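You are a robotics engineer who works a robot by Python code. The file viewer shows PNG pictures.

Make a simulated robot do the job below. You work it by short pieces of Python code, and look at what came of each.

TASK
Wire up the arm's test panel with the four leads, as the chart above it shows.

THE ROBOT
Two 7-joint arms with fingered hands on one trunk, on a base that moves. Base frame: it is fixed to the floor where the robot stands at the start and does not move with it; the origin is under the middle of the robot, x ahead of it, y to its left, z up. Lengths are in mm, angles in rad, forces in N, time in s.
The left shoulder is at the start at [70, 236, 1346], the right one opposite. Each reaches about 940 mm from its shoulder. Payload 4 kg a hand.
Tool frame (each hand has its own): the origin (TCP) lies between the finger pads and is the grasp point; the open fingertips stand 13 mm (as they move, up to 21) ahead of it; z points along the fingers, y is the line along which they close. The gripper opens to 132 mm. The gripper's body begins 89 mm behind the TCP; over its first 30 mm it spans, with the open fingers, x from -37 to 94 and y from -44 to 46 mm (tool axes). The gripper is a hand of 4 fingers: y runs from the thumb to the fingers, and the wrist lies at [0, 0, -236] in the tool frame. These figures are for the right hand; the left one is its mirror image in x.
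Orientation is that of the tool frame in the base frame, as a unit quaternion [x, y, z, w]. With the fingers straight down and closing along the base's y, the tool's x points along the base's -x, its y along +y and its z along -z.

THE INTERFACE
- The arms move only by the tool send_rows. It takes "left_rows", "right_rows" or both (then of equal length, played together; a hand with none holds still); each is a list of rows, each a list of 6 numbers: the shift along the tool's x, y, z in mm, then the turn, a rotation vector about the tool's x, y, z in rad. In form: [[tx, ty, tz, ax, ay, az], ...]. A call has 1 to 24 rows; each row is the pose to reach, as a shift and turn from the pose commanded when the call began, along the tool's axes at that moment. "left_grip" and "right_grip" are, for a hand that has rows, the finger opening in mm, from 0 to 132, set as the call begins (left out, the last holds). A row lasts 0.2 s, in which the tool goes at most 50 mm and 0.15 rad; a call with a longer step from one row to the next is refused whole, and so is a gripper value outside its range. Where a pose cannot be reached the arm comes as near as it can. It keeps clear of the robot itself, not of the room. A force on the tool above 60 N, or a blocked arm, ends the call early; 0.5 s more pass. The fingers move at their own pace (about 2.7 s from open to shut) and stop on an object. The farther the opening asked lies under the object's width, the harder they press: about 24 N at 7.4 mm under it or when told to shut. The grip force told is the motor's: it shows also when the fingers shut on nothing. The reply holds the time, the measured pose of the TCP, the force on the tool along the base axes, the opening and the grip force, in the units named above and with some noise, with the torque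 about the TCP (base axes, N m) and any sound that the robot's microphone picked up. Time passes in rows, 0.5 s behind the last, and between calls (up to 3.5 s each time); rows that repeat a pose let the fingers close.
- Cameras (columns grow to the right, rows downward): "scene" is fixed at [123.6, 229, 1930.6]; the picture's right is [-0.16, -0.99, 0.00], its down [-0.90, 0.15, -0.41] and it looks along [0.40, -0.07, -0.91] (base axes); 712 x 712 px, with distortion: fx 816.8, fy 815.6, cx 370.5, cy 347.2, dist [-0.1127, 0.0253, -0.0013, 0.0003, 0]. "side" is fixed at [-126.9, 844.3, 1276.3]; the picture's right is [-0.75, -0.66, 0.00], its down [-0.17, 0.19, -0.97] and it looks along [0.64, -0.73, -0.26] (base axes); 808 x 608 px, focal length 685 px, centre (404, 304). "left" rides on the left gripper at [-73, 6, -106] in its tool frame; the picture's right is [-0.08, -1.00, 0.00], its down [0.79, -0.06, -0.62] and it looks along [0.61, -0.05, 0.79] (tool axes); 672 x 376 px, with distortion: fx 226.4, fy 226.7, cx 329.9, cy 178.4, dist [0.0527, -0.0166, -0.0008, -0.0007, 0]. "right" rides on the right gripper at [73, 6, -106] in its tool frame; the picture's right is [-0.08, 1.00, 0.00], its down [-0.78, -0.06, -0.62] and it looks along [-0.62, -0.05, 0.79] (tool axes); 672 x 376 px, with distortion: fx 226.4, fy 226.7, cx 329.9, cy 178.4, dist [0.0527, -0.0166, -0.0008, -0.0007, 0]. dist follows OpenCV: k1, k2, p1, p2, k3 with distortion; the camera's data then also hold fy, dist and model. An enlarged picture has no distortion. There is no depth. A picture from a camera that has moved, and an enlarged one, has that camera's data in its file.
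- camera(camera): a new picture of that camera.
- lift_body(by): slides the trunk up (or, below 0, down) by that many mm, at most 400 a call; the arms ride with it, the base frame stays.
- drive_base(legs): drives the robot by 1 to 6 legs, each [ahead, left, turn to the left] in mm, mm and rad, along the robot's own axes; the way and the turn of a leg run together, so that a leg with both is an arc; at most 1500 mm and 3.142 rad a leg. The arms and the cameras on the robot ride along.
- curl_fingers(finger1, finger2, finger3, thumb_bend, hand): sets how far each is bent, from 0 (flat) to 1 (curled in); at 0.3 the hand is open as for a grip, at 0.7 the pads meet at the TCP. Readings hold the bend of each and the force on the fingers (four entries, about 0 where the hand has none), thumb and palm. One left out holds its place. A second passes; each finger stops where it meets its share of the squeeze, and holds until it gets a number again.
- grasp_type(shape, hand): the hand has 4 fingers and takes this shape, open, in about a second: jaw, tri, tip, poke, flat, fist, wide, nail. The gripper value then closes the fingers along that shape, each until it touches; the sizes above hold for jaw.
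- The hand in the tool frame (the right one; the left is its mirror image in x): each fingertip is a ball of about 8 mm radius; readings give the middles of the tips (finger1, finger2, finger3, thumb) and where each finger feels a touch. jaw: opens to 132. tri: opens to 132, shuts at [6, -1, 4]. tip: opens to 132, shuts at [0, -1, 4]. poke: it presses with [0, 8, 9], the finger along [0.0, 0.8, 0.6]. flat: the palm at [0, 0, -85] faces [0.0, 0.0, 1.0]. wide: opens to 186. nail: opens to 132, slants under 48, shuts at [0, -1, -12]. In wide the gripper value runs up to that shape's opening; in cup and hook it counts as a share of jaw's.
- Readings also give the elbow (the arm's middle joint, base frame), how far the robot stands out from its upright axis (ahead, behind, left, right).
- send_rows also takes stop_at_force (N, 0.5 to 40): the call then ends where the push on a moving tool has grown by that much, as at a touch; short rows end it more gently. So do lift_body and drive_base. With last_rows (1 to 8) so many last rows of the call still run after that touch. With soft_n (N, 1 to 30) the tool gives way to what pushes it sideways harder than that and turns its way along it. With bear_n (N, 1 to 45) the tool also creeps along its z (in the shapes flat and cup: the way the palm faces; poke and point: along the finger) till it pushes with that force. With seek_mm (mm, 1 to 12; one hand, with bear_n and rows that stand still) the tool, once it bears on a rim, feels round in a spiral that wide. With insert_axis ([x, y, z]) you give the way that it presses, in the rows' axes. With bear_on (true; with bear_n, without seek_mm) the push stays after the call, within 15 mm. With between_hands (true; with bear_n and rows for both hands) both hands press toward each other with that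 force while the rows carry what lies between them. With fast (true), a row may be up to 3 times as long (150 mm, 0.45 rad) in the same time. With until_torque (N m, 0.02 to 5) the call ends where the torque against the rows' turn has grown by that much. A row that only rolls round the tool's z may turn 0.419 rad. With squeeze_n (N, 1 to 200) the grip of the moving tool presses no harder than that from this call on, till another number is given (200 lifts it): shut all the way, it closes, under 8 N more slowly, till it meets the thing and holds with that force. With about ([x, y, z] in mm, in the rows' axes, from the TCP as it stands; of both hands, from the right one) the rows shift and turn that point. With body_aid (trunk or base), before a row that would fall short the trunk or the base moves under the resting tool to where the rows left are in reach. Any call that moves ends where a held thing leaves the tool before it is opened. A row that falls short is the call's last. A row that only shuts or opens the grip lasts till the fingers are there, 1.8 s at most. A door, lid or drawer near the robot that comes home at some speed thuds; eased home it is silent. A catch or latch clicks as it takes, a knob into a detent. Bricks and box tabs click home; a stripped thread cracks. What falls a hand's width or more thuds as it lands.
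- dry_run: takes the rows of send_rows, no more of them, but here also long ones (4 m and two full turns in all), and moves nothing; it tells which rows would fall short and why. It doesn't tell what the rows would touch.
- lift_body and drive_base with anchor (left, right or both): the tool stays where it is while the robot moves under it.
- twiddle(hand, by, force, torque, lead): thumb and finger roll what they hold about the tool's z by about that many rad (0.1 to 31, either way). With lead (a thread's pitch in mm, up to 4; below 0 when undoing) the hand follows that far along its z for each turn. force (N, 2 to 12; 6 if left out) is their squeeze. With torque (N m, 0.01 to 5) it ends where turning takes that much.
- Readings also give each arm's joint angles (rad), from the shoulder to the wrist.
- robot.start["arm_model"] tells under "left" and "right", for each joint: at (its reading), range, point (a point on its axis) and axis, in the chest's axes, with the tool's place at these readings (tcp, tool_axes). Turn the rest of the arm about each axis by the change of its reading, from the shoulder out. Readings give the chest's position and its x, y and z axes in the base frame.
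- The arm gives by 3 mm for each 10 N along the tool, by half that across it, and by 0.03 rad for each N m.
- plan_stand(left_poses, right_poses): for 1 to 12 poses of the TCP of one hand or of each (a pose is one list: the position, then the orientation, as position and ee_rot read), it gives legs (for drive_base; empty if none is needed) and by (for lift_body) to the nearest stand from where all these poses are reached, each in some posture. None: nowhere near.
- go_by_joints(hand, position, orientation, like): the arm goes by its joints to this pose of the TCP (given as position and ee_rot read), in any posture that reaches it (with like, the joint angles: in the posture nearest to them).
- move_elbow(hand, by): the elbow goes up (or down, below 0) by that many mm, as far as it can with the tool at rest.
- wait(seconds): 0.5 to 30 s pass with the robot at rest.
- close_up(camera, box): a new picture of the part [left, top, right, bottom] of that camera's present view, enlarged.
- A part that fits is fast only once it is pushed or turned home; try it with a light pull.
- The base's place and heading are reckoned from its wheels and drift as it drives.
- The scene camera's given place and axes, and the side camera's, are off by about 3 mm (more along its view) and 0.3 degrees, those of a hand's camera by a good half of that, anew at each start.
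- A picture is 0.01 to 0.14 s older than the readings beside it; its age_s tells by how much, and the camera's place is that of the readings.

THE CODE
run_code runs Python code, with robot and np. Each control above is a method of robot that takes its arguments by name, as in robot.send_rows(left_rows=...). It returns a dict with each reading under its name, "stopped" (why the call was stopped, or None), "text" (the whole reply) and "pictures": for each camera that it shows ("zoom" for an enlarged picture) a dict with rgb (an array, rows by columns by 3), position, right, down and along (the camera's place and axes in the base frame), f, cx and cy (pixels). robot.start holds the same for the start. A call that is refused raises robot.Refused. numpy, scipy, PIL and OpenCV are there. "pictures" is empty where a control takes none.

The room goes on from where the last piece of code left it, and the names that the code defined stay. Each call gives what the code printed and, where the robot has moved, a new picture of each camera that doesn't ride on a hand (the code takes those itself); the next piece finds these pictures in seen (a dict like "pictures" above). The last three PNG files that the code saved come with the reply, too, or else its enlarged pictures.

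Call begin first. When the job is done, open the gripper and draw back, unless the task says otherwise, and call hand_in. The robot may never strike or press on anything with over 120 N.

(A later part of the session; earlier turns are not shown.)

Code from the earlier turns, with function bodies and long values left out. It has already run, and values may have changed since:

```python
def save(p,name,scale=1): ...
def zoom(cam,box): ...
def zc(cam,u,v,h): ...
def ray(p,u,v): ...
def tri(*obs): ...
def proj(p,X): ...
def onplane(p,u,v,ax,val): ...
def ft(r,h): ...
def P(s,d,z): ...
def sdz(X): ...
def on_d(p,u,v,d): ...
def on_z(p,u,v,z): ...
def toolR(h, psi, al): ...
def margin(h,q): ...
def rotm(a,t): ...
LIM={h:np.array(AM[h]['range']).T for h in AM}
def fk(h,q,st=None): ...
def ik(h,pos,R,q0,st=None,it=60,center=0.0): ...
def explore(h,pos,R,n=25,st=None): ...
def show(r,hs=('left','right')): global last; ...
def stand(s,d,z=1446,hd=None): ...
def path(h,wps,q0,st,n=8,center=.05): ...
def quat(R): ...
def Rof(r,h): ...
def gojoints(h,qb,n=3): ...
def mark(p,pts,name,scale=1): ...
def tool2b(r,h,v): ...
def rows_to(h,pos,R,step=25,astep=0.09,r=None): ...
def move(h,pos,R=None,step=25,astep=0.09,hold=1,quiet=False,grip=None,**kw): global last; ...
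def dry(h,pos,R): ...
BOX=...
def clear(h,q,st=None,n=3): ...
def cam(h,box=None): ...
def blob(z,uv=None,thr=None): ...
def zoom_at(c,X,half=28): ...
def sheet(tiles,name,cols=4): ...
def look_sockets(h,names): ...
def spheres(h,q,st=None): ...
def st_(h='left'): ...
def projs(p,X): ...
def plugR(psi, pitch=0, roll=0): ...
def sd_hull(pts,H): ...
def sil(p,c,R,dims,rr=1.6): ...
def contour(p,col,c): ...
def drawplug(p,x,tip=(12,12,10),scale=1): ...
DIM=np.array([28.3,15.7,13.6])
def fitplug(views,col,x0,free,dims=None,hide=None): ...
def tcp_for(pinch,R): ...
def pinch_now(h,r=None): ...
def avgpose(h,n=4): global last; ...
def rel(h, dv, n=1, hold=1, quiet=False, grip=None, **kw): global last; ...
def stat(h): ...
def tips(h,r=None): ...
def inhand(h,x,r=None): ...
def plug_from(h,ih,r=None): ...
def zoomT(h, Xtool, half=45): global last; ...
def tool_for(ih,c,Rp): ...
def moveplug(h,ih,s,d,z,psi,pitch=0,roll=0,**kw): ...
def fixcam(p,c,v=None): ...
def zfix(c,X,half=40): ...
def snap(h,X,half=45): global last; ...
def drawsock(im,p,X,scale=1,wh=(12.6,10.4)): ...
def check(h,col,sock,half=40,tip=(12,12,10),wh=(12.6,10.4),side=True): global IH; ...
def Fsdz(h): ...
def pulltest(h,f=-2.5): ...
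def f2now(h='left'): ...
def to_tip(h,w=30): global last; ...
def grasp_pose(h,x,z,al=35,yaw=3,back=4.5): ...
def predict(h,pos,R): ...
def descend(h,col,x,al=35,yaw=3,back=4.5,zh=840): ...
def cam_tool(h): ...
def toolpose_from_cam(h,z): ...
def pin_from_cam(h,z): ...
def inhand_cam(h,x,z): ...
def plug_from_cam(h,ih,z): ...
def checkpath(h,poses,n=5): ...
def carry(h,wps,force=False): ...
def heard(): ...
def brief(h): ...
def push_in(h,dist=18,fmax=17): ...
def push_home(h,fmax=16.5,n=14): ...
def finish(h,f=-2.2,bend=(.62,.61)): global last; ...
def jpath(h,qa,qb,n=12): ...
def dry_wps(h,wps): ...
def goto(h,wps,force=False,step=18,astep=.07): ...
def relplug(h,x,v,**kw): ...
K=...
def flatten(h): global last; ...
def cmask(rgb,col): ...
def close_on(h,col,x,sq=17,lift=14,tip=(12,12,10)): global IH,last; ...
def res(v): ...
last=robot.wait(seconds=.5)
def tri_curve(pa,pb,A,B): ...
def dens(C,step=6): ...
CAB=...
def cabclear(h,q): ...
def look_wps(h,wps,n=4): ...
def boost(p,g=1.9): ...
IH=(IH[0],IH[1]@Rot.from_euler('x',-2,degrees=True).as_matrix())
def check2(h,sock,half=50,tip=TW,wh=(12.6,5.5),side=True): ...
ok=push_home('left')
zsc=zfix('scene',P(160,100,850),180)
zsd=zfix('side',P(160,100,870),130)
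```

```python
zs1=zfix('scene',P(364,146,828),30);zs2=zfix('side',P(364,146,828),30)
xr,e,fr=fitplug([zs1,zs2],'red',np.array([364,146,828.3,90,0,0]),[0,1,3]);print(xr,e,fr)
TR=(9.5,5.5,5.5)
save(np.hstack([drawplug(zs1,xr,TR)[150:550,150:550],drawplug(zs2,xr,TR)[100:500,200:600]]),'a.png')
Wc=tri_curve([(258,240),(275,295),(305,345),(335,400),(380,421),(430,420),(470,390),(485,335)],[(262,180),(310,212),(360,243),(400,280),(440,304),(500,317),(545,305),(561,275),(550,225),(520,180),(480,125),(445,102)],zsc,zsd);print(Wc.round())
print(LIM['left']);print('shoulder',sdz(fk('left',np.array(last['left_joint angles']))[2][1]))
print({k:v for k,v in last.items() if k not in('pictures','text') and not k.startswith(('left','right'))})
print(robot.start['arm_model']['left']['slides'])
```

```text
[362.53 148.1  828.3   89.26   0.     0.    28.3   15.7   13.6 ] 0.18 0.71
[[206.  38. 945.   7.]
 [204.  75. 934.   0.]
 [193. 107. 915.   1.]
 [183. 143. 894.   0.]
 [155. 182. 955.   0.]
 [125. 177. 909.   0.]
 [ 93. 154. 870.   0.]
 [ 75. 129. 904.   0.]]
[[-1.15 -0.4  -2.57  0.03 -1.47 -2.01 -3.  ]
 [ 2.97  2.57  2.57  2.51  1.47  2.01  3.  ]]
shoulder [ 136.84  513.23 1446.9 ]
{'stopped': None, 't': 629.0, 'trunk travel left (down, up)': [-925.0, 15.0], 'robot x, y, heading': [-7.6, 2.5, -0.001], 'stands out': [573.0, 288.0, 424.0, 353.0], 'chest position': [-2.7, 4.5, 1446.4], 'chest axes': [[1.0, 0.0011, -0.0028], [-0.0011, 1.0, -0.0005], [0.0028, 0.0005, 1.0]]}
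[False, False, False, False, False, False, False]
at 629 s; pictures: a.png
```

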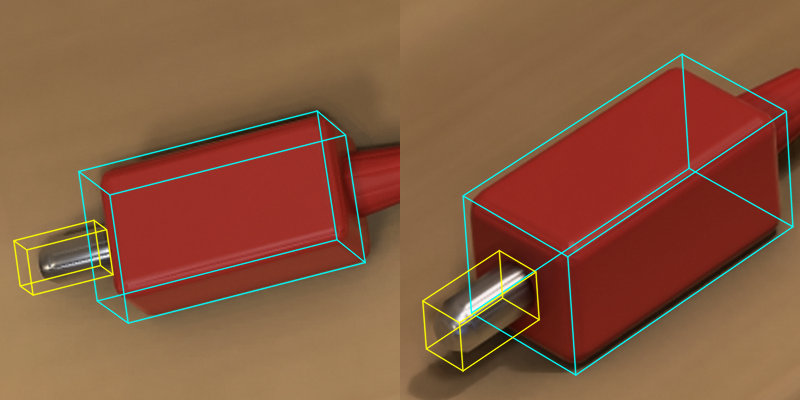

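```python
R_=toolR('left',3,34);IH0=(np.array([-2.3,-1.2,10.]),R_.T@plugR(0))
pos,R=grasp_pose('left',xr,831.5,34,3)
q0,e=ik('left',pos,R,[-0.194,0.113,0.386,1.888,-0.159,-1.154,1.951],it=100,center=.05);print(q0,e,margin('left',q0))
def pl_path(wps,q,ih=IH0,n=6,verbose=True):
    prev=None;out=[]
    for w in wps:
        w=np.r_[w,np.zeros(6-len(w))]
        if prev is None:prev=w
        mm=9;em=0;cl=(999,)
        for k in range(1,n+1):
            v=prev+(w-prev)*k/n;pos,R=tool_for(ih,P(*v[:3]),plugR(*v[3:]))
            q,e=ik('left',pos,R,q,it=25,center=.03);mm=min(mm,margin('left',q));em=max(em,e);cl=min(cl,clear('left',q,n=1)[0])
        if verbose:print(w,q.round(2),'err',round(em,3),'margin',round(mm,2),cl)
        prev=w
    return q
pl_path([(363,148,845,89),(470,130,870,80),(560,120,950,70),(560,110,1050,60),(500,100,1150,50),(430,80,1220,35),(360,40,1220,0),(300,50,1150,-10),(220,60,1060,-10),(107,60,990,0)],q0)
print()
pl_path([(363,148,845,89),(470,130,870,70),(560,120,950,50,10),(560,110,1050,45,25),(500,100,1150,40,40),(410,70,1220,30,45),(370,60,1220,10,45),(300,50,1150,0,25),(220,60,1060,0,10),(107,60,990,0)],q0)
```

```text
[ 0.06  0.44 -0.42  1.35  1.08 -1.48  2.59] 7.380067140772355e-06 0.381694995501483
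[363. 148. 845.  89.   0.   0.] [ 0.06  0.51 -0.49  1.41  1.09 -1.56  2.62] err 0.0 margin 0.37 (62, 'spare', 'shelf')
[470. 130. 870.  80.   0.   0.] [-0.04  0.4   0.05  1.43  0.81 -1.31  2.3 ] err 0.0 margin 0.41 (64, 'spare', 'shelf')
[560. 120. 950.  70.   0.   0.] [-0.03  0.38  0.44  1.55  0.53 -1.31  2.02] err 0.0 margin 0.69 (79, 'palm', 'handle')
[ 560.  110. 1050.   60.    0.    0.] [-0.    0.4   0.56  1.77  0.43 -1.51  1.82] err 0.0 margin 0.5 (91, 'palm', 'handle')
[ 500.  100. 1150.   50.    0.    0.] [ 0.04  0.44  0.55  2.03  0.33 -1.78  1.78] err 0.0 margin 0.22 (151, 'cam', 'wall')
[ 430.   80. 1220.   35.    0.    0.] [ 0.22  0.38  0.54  2.17  0.21 -1.98  1.61] err 0.0 margin 0.03 (130, 'cam', 'wall')
[ 360.   40. 1220.    0.    0.    0.] [ 0.49  0.08  0.71  2.12  0.13 -2.01  0.89] err 0.053 margin 0.0 (86, 'cam', 'wall')
[ 300.   50. 1150.  -10.    0.    0.] [ 0.37 -0.12  0.73  2.17  0.17 -1.94  0.67] err 0.032 margin 0.0 (86, 'spare', 'wall')
[ 220.   60. 1060.  -10.    0.    0.] [ 0.07 -0.18  0.39  2.18  0.66 -1.65  0.47] err 0.0 margin 0.11 (48, 'spare', 'PS')
[107.  60. 990.   0.   0.   0.] [-0.12  0.02 -0.19  2.07  0.81 -1.3   1.06] err 0.0 margin 0.24 (40, 'spare', 'PS')

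[363. 148. 845.  89.   0.   0.] [ 0.06  0.51 -0.49  1.41  1.09 -1.56  2.62] err 0.0 margin 0.37 (62, 'spare', 'shelf')
[470. 130. 870.  70.   0.   0.] [-0.11  0.33  0.18  1.52  0.65 -1.21  2.19] err 0.0 margin 0.42 (65, 'spare', 'shelf')
[560. 120. 950.  50.  10.   0.] [-0.23  0.31  0.6   1.68  0.03 -0.99  2.14] err 0.0 margin 0.71 (98, 'palm', 'handle')
[ 560.  110. 1050.   45.   25.    0.] [-0.36  0.33  0.6   1.9   0.13 -0.86  2.12] err 0.0 margin 0.61 (118, 'palm', 'handle')
[ 500.  100. 1150.   40.   40.    0.] [-0.46  0.33  0.46  2.15  0.43 -0.74  1.94] err 0.0 margin 0.36 (155, 'palm', 'handle')
[ 410.   70. 1220.   30.   45.    0.] [-0.44  0.37  0.33  2.34  0.48 -0.78  1.84] err 0.0 margin 0.18 (186, 'palm', 'switch')
[ 370.   60. 1220.   10.   45.    0.] [-0.67  0.53  0.58  2.33 -0.08 -0.54  2.39] err 0.0 margin 0.17 (151, 'spare', 'wall')
[ 300.   50. 1150.    0.   25.    0.] [-0.46  0.61  0.57  2.3  -0.73 -0.74  2.73] err 0.0 margin 0.18 (114, 'spare', 'PS')
[ 220.   60. 1060.    0.   10.    0.] [-0.18  0.23  0.44  2.22 -1.06 -1.13  2.62] err 0.0 margin 0.22 (65, 'spare', 'PS')
[107.  60. 990.   0.   0.   0.] [-0.14  0.33 -0.13  2.1  -0.33 -1.34  2.34] err 0.0 margin 0.3 (47, 'spare', 'TP')
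at 629 s; pictures: none, as the robot has not moved
```

```python
CAB['white']=dens([(207,30,946),(206,50,942),(204,75,934),(193,107,915),(183,143,894),(155,163,882),(125,166,878),(93,150,885),(72,120,905),(62,80,933),(57,30,946)])
BOX['plugLK']=([49,0,938],[65,32,953])
W=[(200,85,992,5,34),(320,115,950,35,34),(356,145,875,75,34),(358,148,848,92,34)]
look_wps('left',W)
to_tip('left',27)
goto('left',W)
z=snap('left',P(*xr[:3]),45)
x,e,fr=fitplug([z],'red',xr,[0,1,3],hide=tips('left'));print(x,e,fr)
save(drawplug(z,x,TR,1.5),'a.png')
```

```text
(200, 85, 992, 5, 34) way (51, 'spare', 'TP') (56, 'spare', 'white') | end [(77, 'spare', 'PS'), (106, 'cam', 'TP')] [(112, 'spare', 'white'), (130, 'palm', 'white'), (174, 'cam', 'white')] 0.0 0.16
(320, 115, 950, 35, 34) way (98, 'spare', 'PS') (120, 'palm', 'white') | end [(108, 'cam', 'PS'), (125, 'palm', 'PS')] [(123, 'palm', 'white'), (155, 'neck', 'white'), (163, 'spare', 'white')] 0.0 0.43
(356, 145, 875, 75, 34) way (90, 'spare', 'shelf') (81, 'palm', 'white') | end [(90, 'spare', 'shelf'), (109, 'palm', 'plugTP')] [(81, 'palm', 'white'), (89, 'neck', 'white'), (123, 'spare', 'white')] 0.0 0.08
(358, 148, 848, 92, 34) way (66, 'spare', 'shelf') (58, 'neck', 'white') | end [(66, 'spare', 'shelf'), (82, 'palm', 'shelf')] [(58, 'neck', 'white'), (60, 'palm', 'white'), (86, 'wrist', 'white')] 0.002 0.0
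tip [[-23.1, 97.5, -7.9], [0.2, 15.2, 2.9], [22.9, 101.3, -10.8], [0.3, -20.0, 1.9]] [0.05, 0.67, 0.03, 0.62] 24.8 [0.0, 0.0, 0.1, 0.0, 0.0, 0.0]
  path [201.  87. 995.] (50, 'spare', 'TP') ikerr 0.0 margin 0.16
  path [319. 117. 953.] (94, 'spare', 'PS') ikerr 0.0 margin 0.43
  path [354. 147. 878.] (90, 'spare', 'shelf') ikerr 0.0 margin 0.09
  path [356. 149. 851.] (66, 'spare', 'shelf') ikerr 0.003 margin 0.0
at [198.9  86.2 992.5] 0.5 [-0.195, -0.18, 0.375, 2.161, -0.169, -1.332, 1.504] [(76, 'spare', 'PS'), (106, 'cam', 'TP')]
at [320.9 116.2 950. ] 0.2 [-0.311, 0.157, 0.204, 2.033, 0.391, -1.234, 1.792] [(107, 'cam', 'PS'), (124, 'spare', 'shelf')]
at [356.  145.  873.3] 0.2 [-0.07, 0.471, -0.36, 1.611, 1.243, -1.398, 2.161] [(88, 'spare', 'shelf'), (108, 'palm', 'plugTP')]
at [357.  148.9 848.4] 0.1 [0.082, 0.501, -0.517, 1.396, 1.262, -1.562, 2.477] [(67, 'spare', 'shelf'), (83, 'palm', 'shelf')]
[364.16 147.17 828.3   89.32   0.     0.    28.3   15.7   13.6 ] 0.05 0.93
at 641 s; pictures: scene, side, a.png
```

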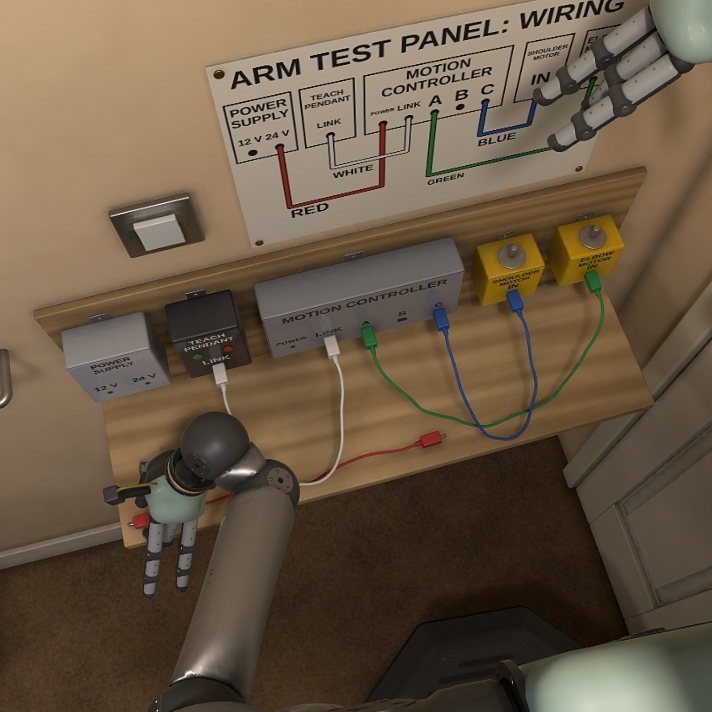

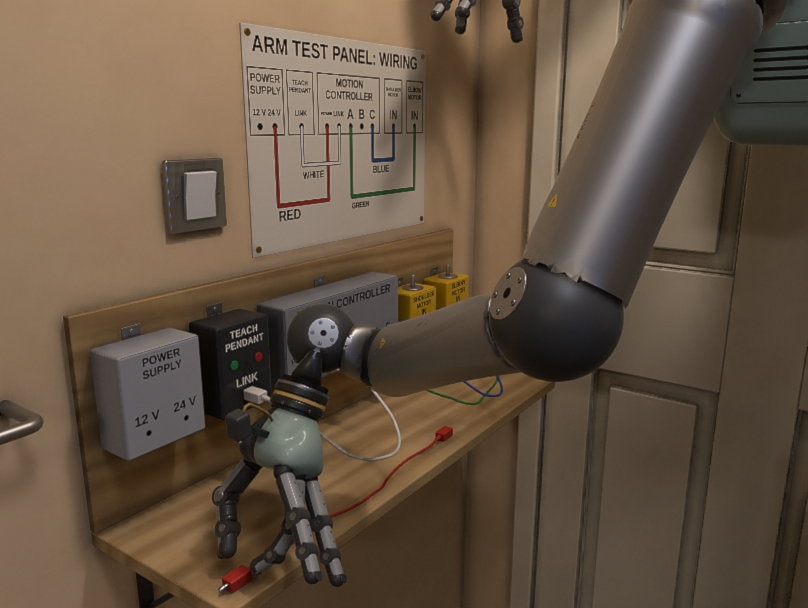

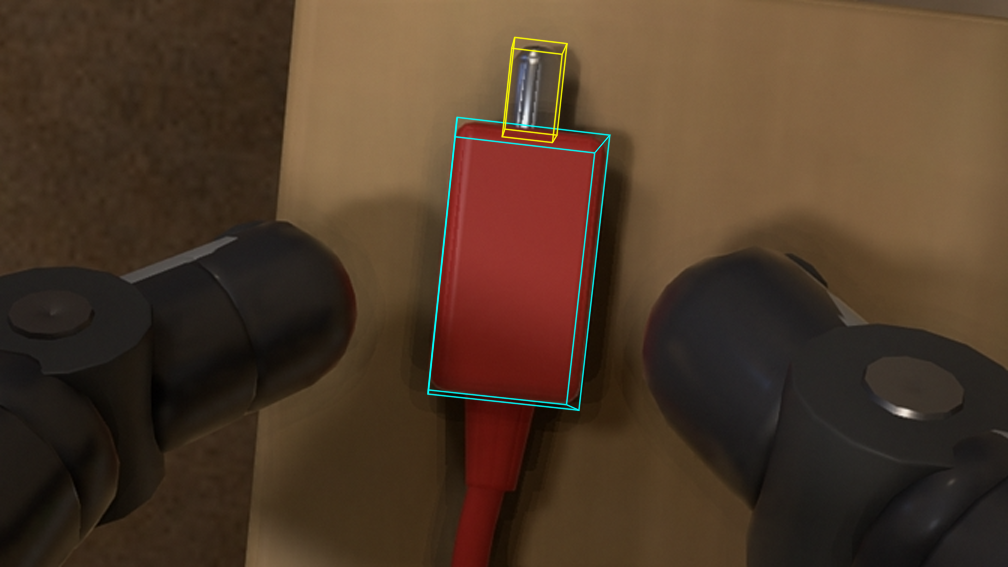

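```python
TR=(9.5,5,5)
x=descend('left','red',x,al=34,yaw=3);ft(last,'left')
```

```text
pinch [360.4 146.9 840.1] F(s,d,z) [-1.1  0.6  1.3] w 27.8 g 0.0 ff [0.1, 0.0, 0.1, 0.1, 0.1, 0.0]  
plug [363.84 146.68 828.3   89.17   0.     0.  ] 0.08 0.93
shift [-0.11  0.12]
pinch [358.5 146.6 832.4] F(s,d,z) [0.4 1.2 1.7] w 26.5 g 0.0 ff [0.1, 0.0, 0.0, 0.0, 1.8, 0.0] STOP stopped in row 11 (left hand): the force on the tool changed by as much as was asked; the 
   >> left_touch: [-, -, -, [6.3, -25.2, 14.3]]
plug [363.36 146.02 828.3   89.45   0.     0.  ] 0.08 0.93
tip [[-22.5, 103.4, -12.1], [-0.4, 22.1, 4.3], [22.9, 101.3, -10.8], [-1.1, -23.6, 4.5]] [0.01, 0.62, 0.02, 0.62] 26.5 [0.1, 0.0, 0.1, 0.0, 1.5, 0.1]
at 646 s; pictures: scene, side, a.png
```

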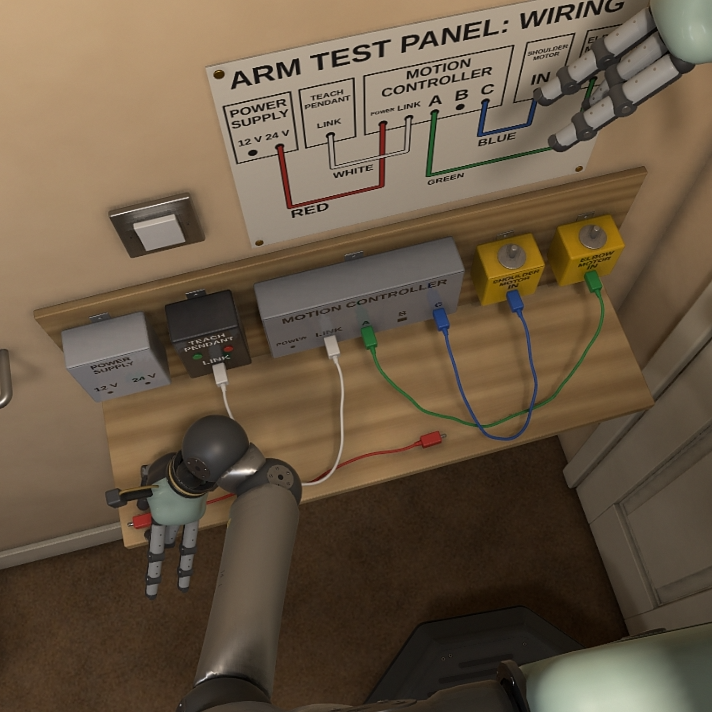

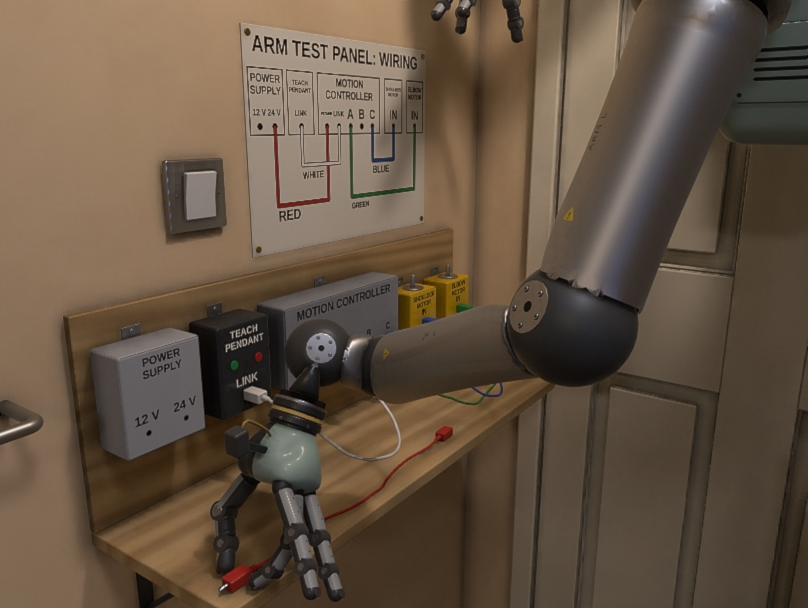

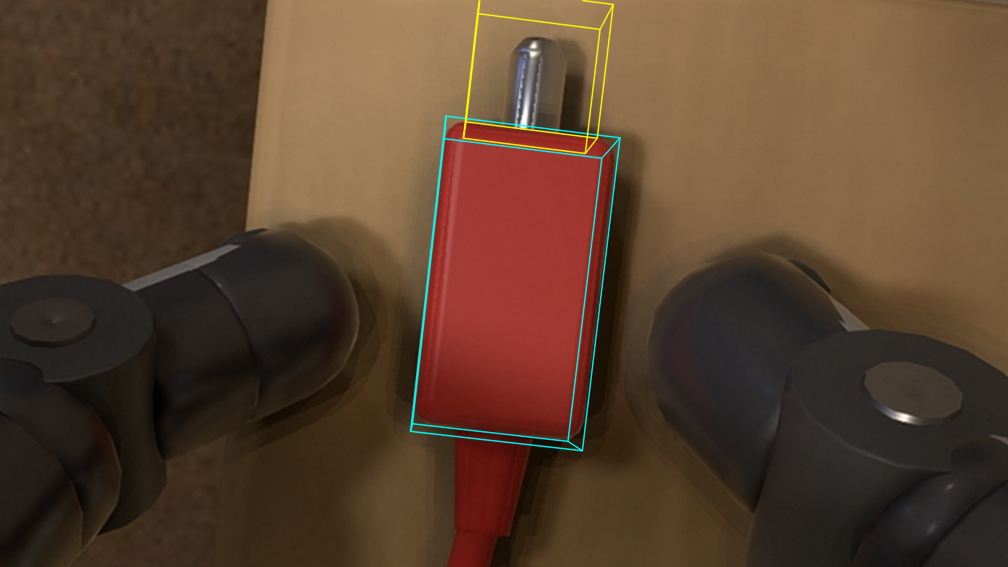

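```python
x=close_on('left','red',x,sq=18,lift=14,tip=TR)
xx=plug_from('left',IH);z=snap('left',P(*xx[:3]),45);xx=plug_from('left',IH)
zs=zfix('side',P(*xx[:3]),25)
x2,e,fr=fitplug([z,zs],'red',xx,[0,1,2,3,4,5],hide=tips('left'));print(xx,x2[:6],e,fr)
save(drawplug(z,np.r_[xx,DIM],TR,1.5),'b.png');save(drawplug(boost(zs,1.4),np.r_[xx,DIM],TR),'c.png')
```

```text
pinch [358.7 146.5 832. ] F(s,d,z) [-0.3  0.   1. ] w 14.6 g 13.0 ff [0.1, 9.7, 0.1, 0.0, 10.2, 0.0]  
   >> left_touch: [-, [-0.4, 8.1, 3.7], -, [0.1, -9.3, 3.9]]
   grip 16.9 [0.1, 13.4, 0.0, 0.0, 13.5, 0.0] [0.27, 0.68, 0.15, 0.66]
pinch [358.7 146.6 832. ] F(s,d,z) [-0.4 -0.7  0.3] w 107.9 g 14.2 ff [0.1, 14.2, 0.1, 0.0, 14.4, 0.0]  
   >> left_touch: [-, [-0.1, 7.8, 3.7], -, [-0.5, -8.1, 2.6]]
fingers [[-22.8, 104.7, -13.9], [0.1, 13.0, 4.0], [22.8, 102.0, -12.1], [0.4, -15.4, 3.5]] [0.0, 0.68, 0.01, 0.66] 107.9 [0.1, 14.2, 0.1, 0.0, 14.4, 0.0]
plug [363.7  145.82 828.22  90.87   0.     0.  ] 0.07 0.95
in hand [-2.66 -1.17 10.2 ]
pinch [358.7 146.6 845.8] F(s,d,z) [-0.9  0.5  0.4] w 107.9 g 14.0 ff [0.0, 14.2, 0.0, 0.0, 14.1, 0.1]  
   >> left_touch: [-, [0.2, 7.9, 4.6], -, [-0.3, -7.5, 3.3]]
[364.26 146.58 842.21  90.8   -0.04  -0.09] [363.4  148.67 843.15  86.3   -2.72   0.31] 0.19 0.66
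at 657 s; pictures: scene, side, a.png, b.png, c.png
```

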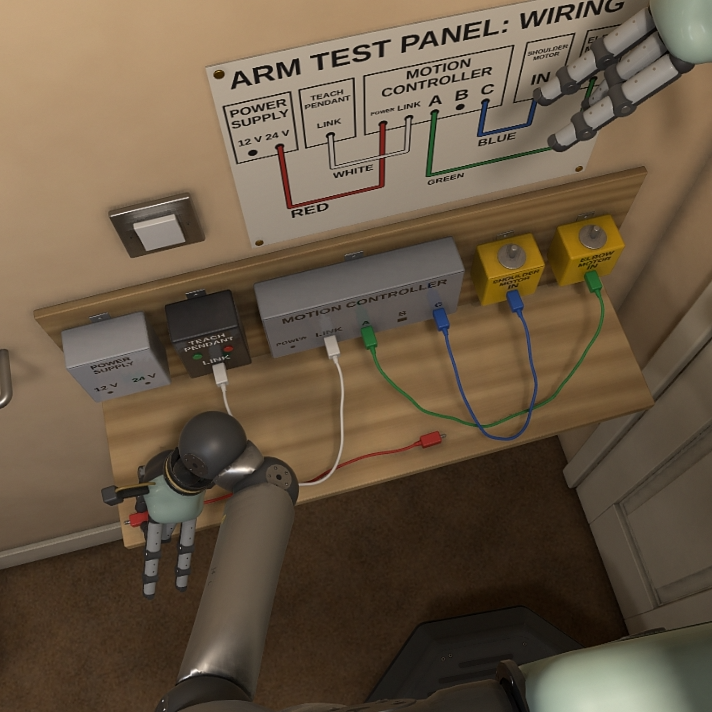

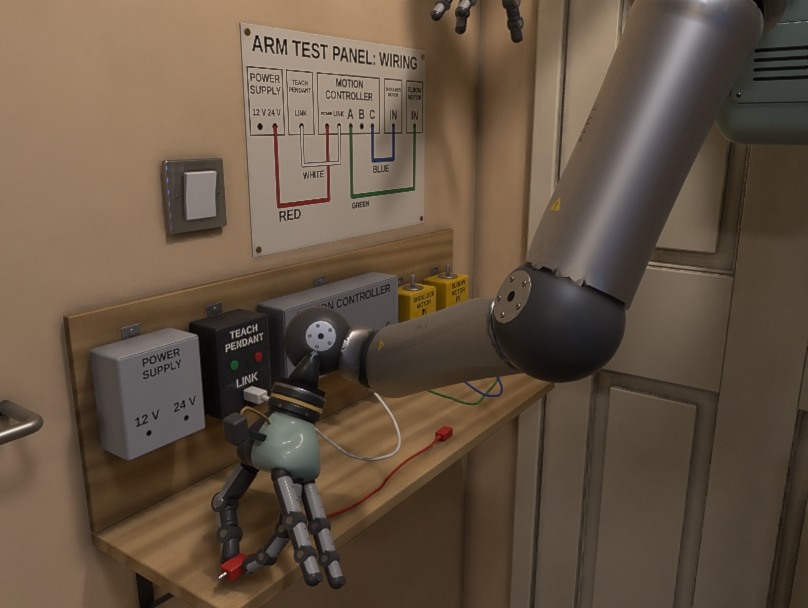

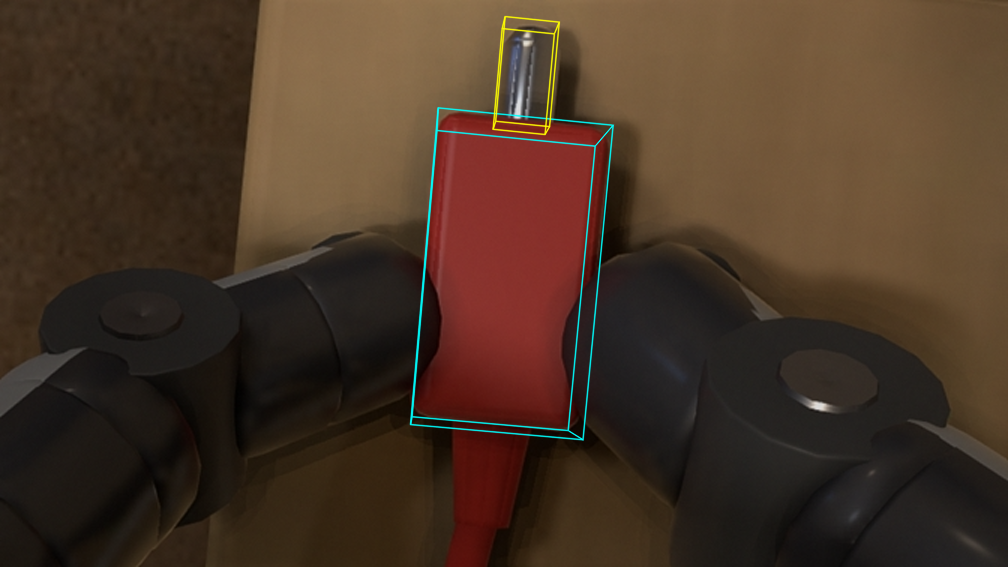

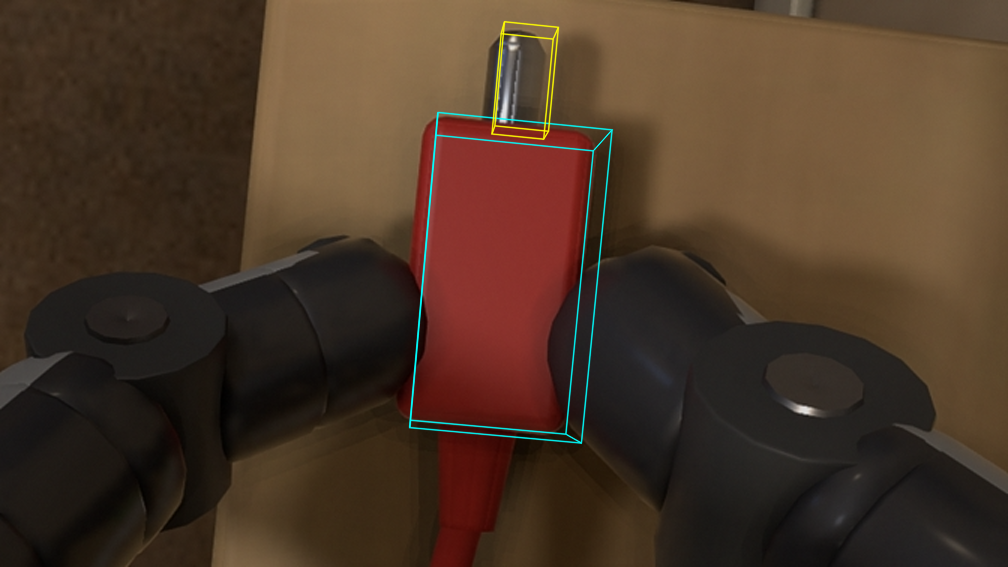

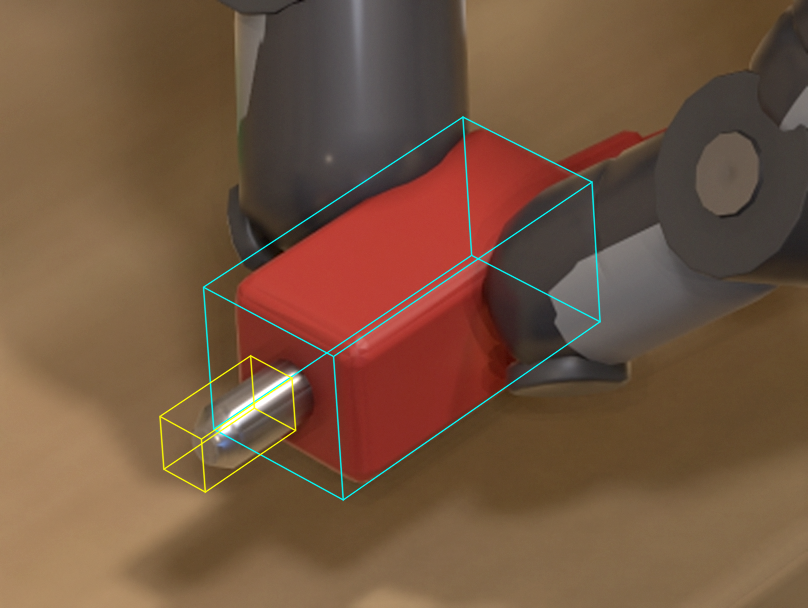

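```python
print(sdz(np.array(robot.start['pictures']['side']['position'])))
carry('left',[(420,132,865,84),(470,122,885,75)])
save(cam('left'),'a.png',1.5)
```

```text
[ 759.7   636.03 1276.3 ]
  path [412. 134. 872.] (65, 'spare', 'shelf') ikerr 0.0 margin 0.42
  path [463. 125. 892.] (76, 'spare', 'shelf') ikerr 0.0 margin 0.7
plug [421.2 132.3 865.1  84.4  -0.1   0.1] q [-0.007, 0.45, -0.194, 1.456, 1.065, -1.412, 2.313] [(74, 'spare', 'shelf'), (93, 'palm', 'PS')] ff [0.1, 14.2, 0.0, 0.0, 14.1, 0.0]
plug [468.7 120.7 886.   74.7   0.   -0.2] q [-0.079, 0.368, 0.119, 1.536, 0.784, -1.279, 2.162] [(93, 'palm', 'handle'), (100, 'cam', 'handle')] ff [0.0, 13.9, 0.1, 0.1, 14.1, 0.1]
at 660 s; pictures: scene, side, a.png
```

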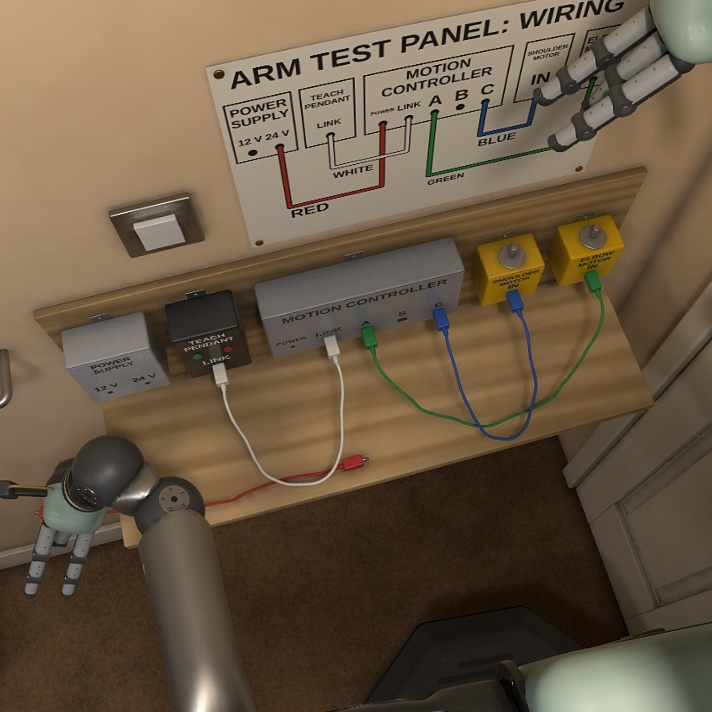

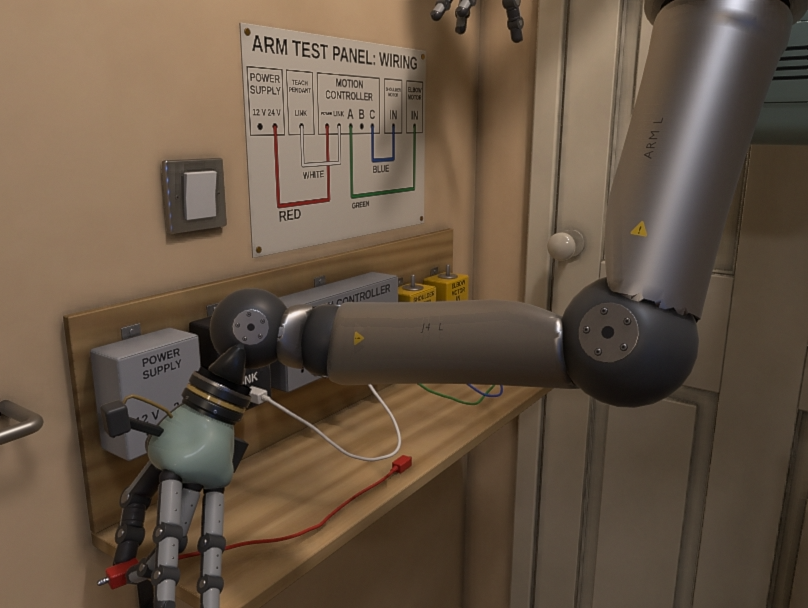

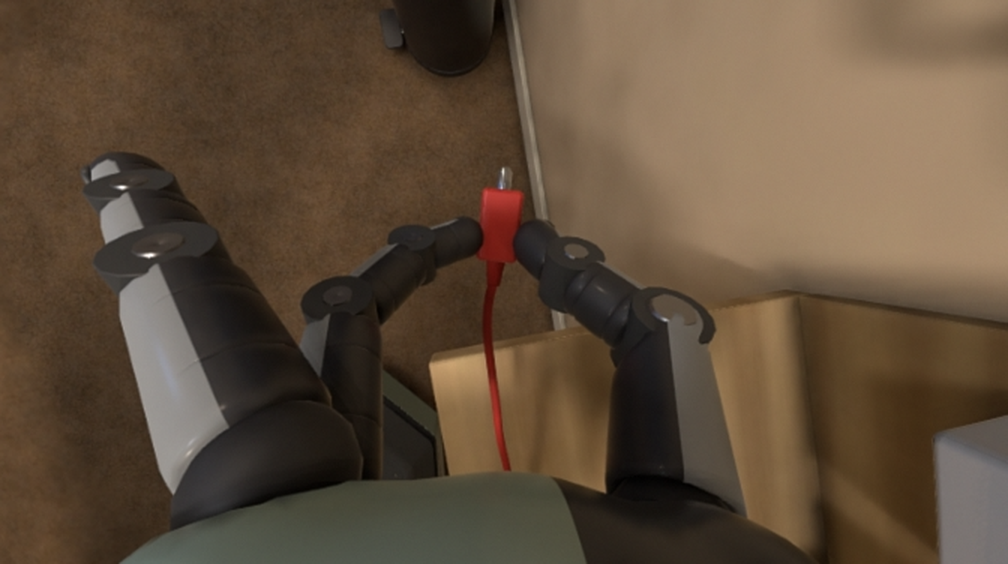

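```python
carry('left',[(545,108,930,60,18)])
save(cam('left'),'a.png',1.5)
```

```text
path [537. 114. 934.] (92, 'palm', 'handle') ikerr 0.0 margin 0.81
plug [545.7 108.  930.   59.9  17.8  -0.2] q [-0.25, 0.422, 0.23, 1.595, 0.562, -0.902, 2.187] [(99, 'palm', 'handle'), (118, 'cam', 'handle')] ff [0.1, 13.9, 0.0, 0.1, 14.1, 0.0]
at 662 s; pictures: scene, side, a.png
```

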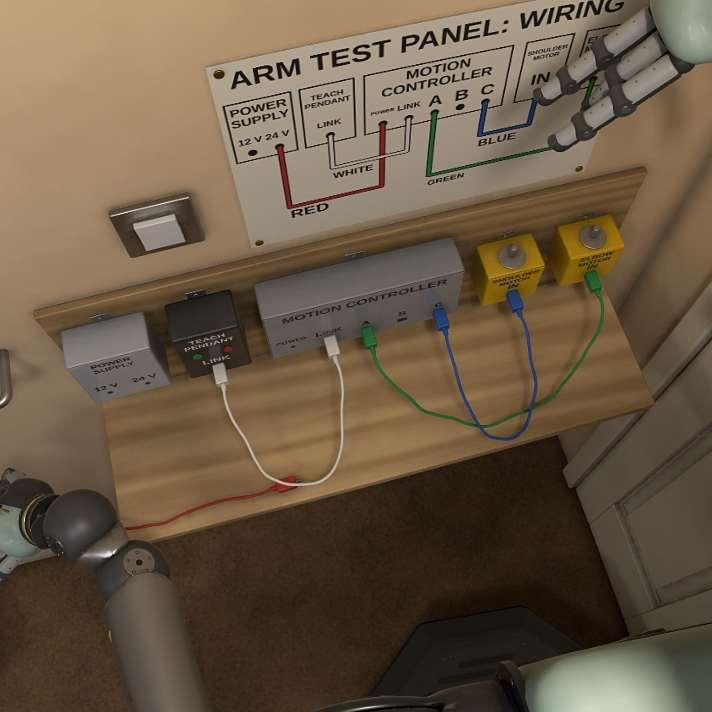

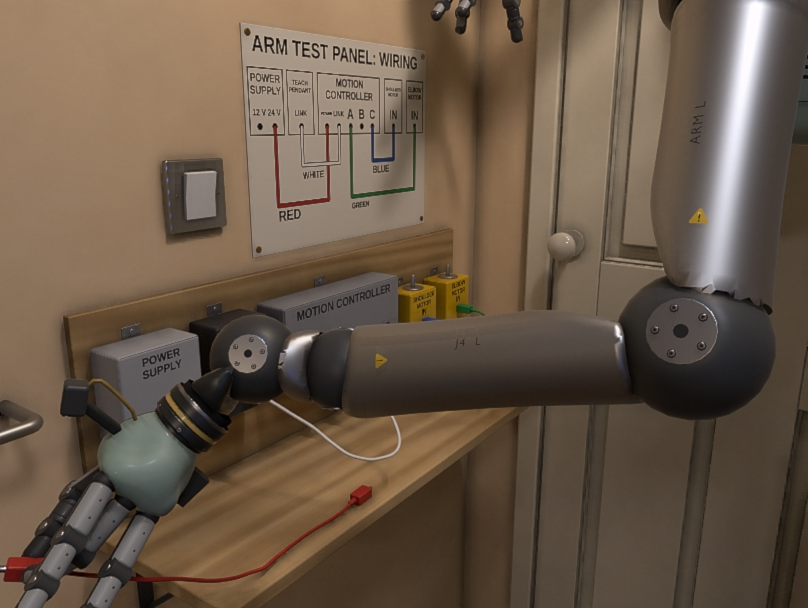

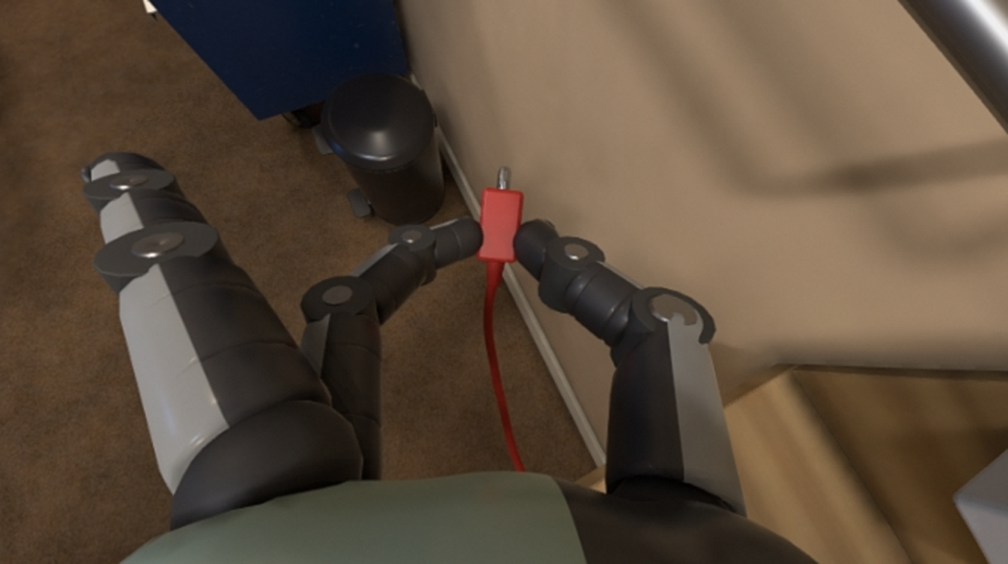

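```python
carry('left',[(578,102,1005,72,28),(565,90,1100,70,40)])
save(cam('left'),'a.png',1.5)
```

```text
path [ 569.  106. 1007.] (86, 'palm', 'handle') ikerr 0.0 margin 0.35
  path [ 555.   95. 1100.] (91, 'palm', 'handle') ikerr 0.0 margin 0.03
plug [ 577.   103.1 1003.6   72.1   28.2    0.1] q [-0.094, 0.55, 0.002, 1.531, 1.126, -0.974, 1.977] [(87, 'palm', 'handle'), (106, 'neck', 'handle')] ff [0.0, 14.0, 0.1, 0.0, 14.2, 0.1]
plug [ 565.5   90.6 1100.1   69.8   39.9    0.1] q [-0.054, 0.539, -0.016, 1.684, 1.365, -0.815, 1.663] [(123, 'palm', 'handle'), (132, 'neck', 'PS')] ff [0.0, 14.0, 0.0, 0.0, 14.1, 0.0]
at 667 s; pictures: scene, side, a.png
```

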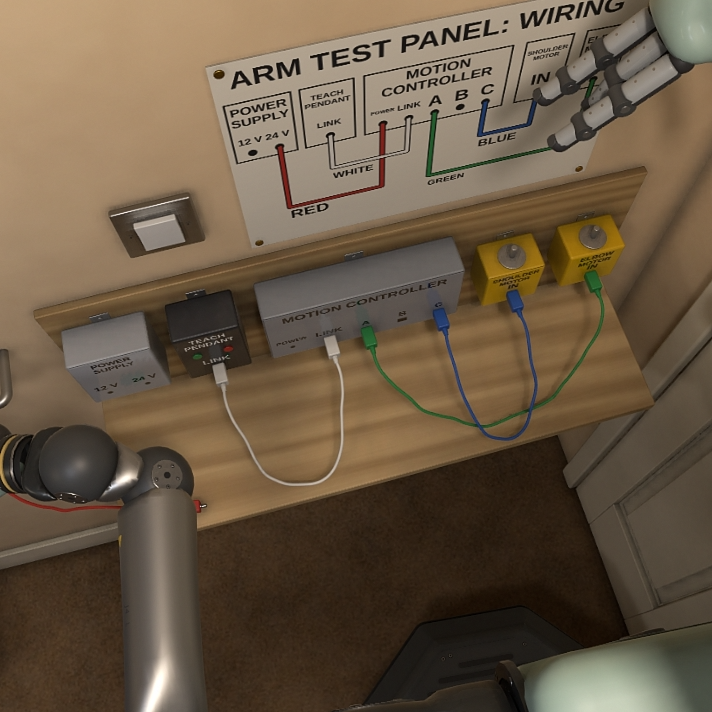

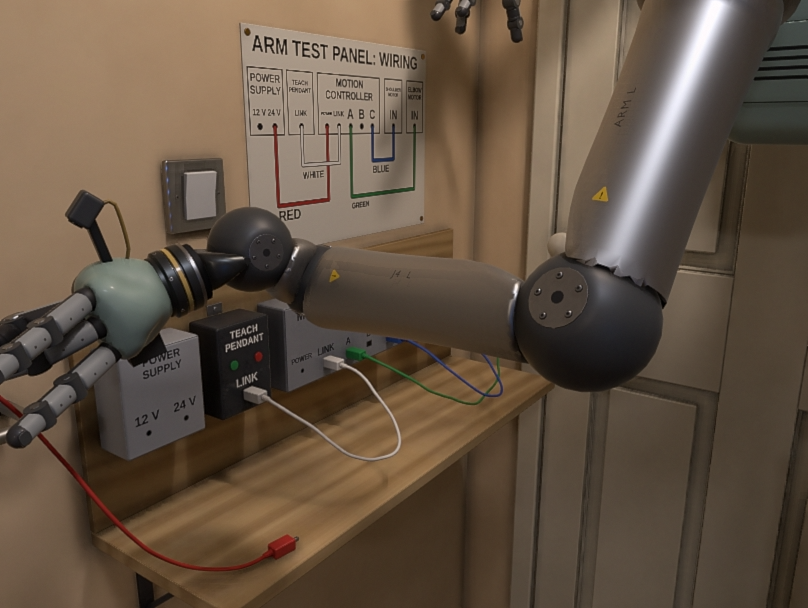

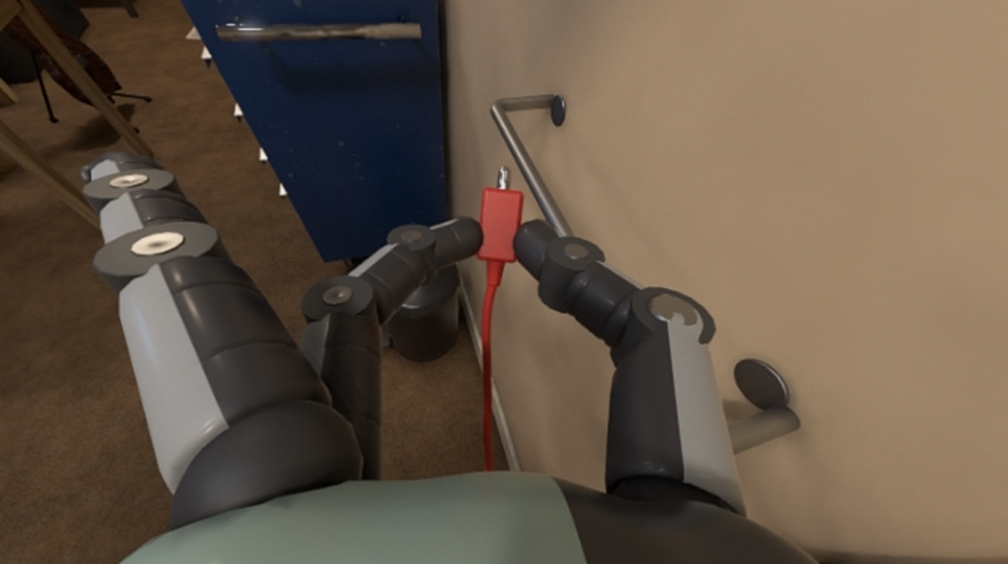

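```python
def redfree(X0,half=70):
    a=zfix('scene',P(*X0),half);b=zfix('side',P(*X0),half);save(a,'b.png');save(b,'c.png');return a,b
carry('left',[(470,68,1170,50,45),(400,52,1215,33,45)])
a,b=redfree((330,120,850),90)
```

```text
path [ 463.   76. 1169.] (130, 'palm', 'PS') ikerr 0.0 margin 0.17
  path [ 395.   61. 1214.] (165, 'palm', 'switch') ikerr 0.0 margin 0.22
plug [ 469.8   67.4 1172.    49.9   45.3    0.1] q [-0.234, 0.483, 0.021, 2.08, 1.168, -0.721, 1.56] [(159, 'palm', 'PS'), (184, 'neck', 'PS')] ff [0.0, 14.1, 0.1, 0.0, 14.0, 0.0]
plug [ 397.9   51.1 1214.8   33.2   44.7    0.1] q [-0.389, 0.618, 0.054, 2.295, 0.916, -0.833, 1.744] [(164, 'palm', 'switch'), (180, 'spare', 'wall')] ff [0.1, 14.0, 0.0, 0.0, 14.1, 0.1]
at 672 s; pictures: scene, side, b.png, c.png
```

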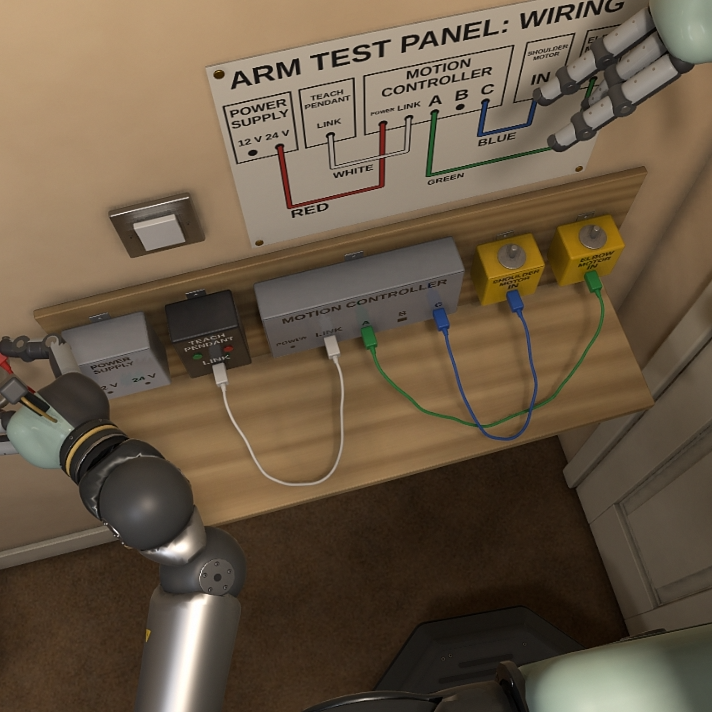

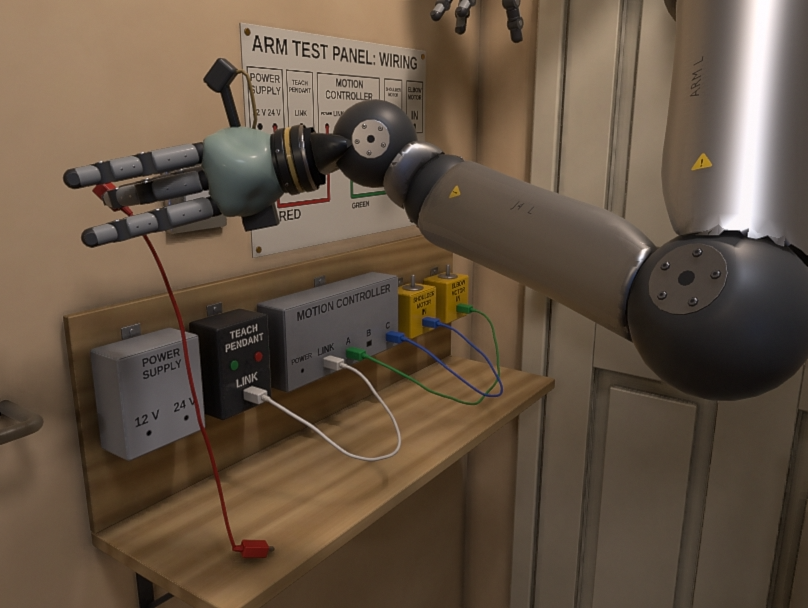

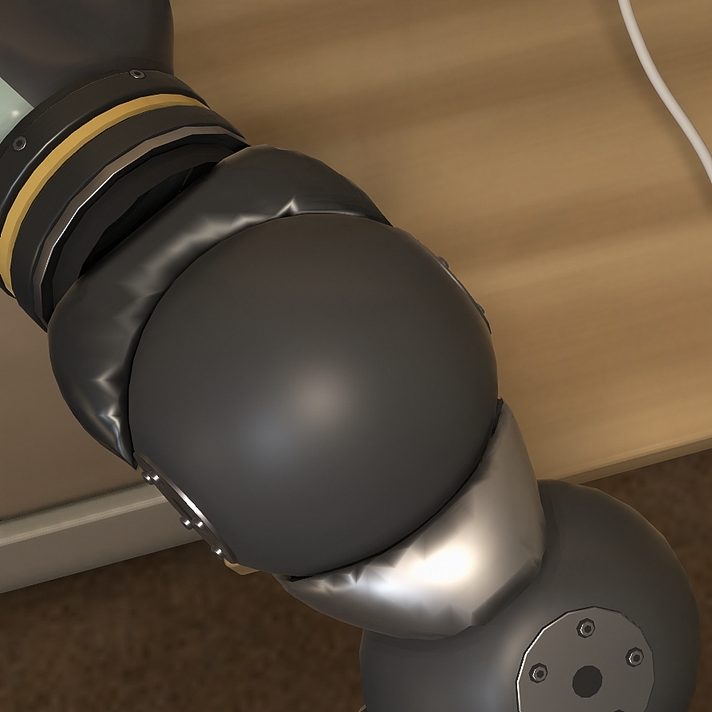

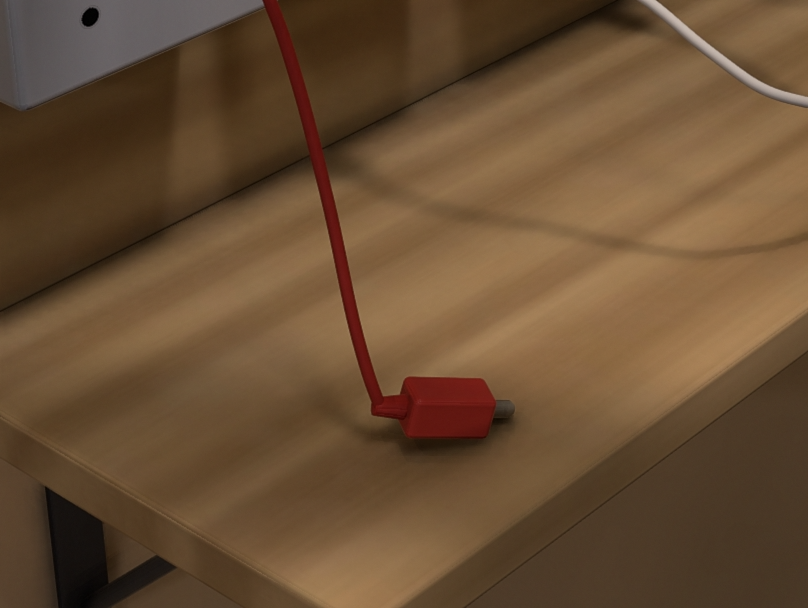

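```python
print(on_z(b,378,405,843),on_z(b,450,408,834),on_z(b,512,410,826))
carry('left',[(398,25,1247,33,45)])
last=robot.wait(seconds=2)
b=zfix('side',P(340,100,850),90);save(b,'c.png')
```

```text
[343.01 122.01 843.  ] [322.06 131.37 834.  ] [303.18 139.51 826.  ]
  path [ 393.   34. 1246.] (144, 'palm', 'switch') ikerr 0.0 margin 0.23
plug [ 400.1   24.4 1245.1   32.7   45.3   -0. ] q [-0.272, 0.639, 0.063, 2.278, 0.885, -0.92, 1.714] [(145, 'palm', 'switch'), (154, 'spare', 'wall')] ff [0.0, 14.0, 0.1, 0.0, 14.1, 0.1]
at 676 s; pictures: scene, side, c.png
```

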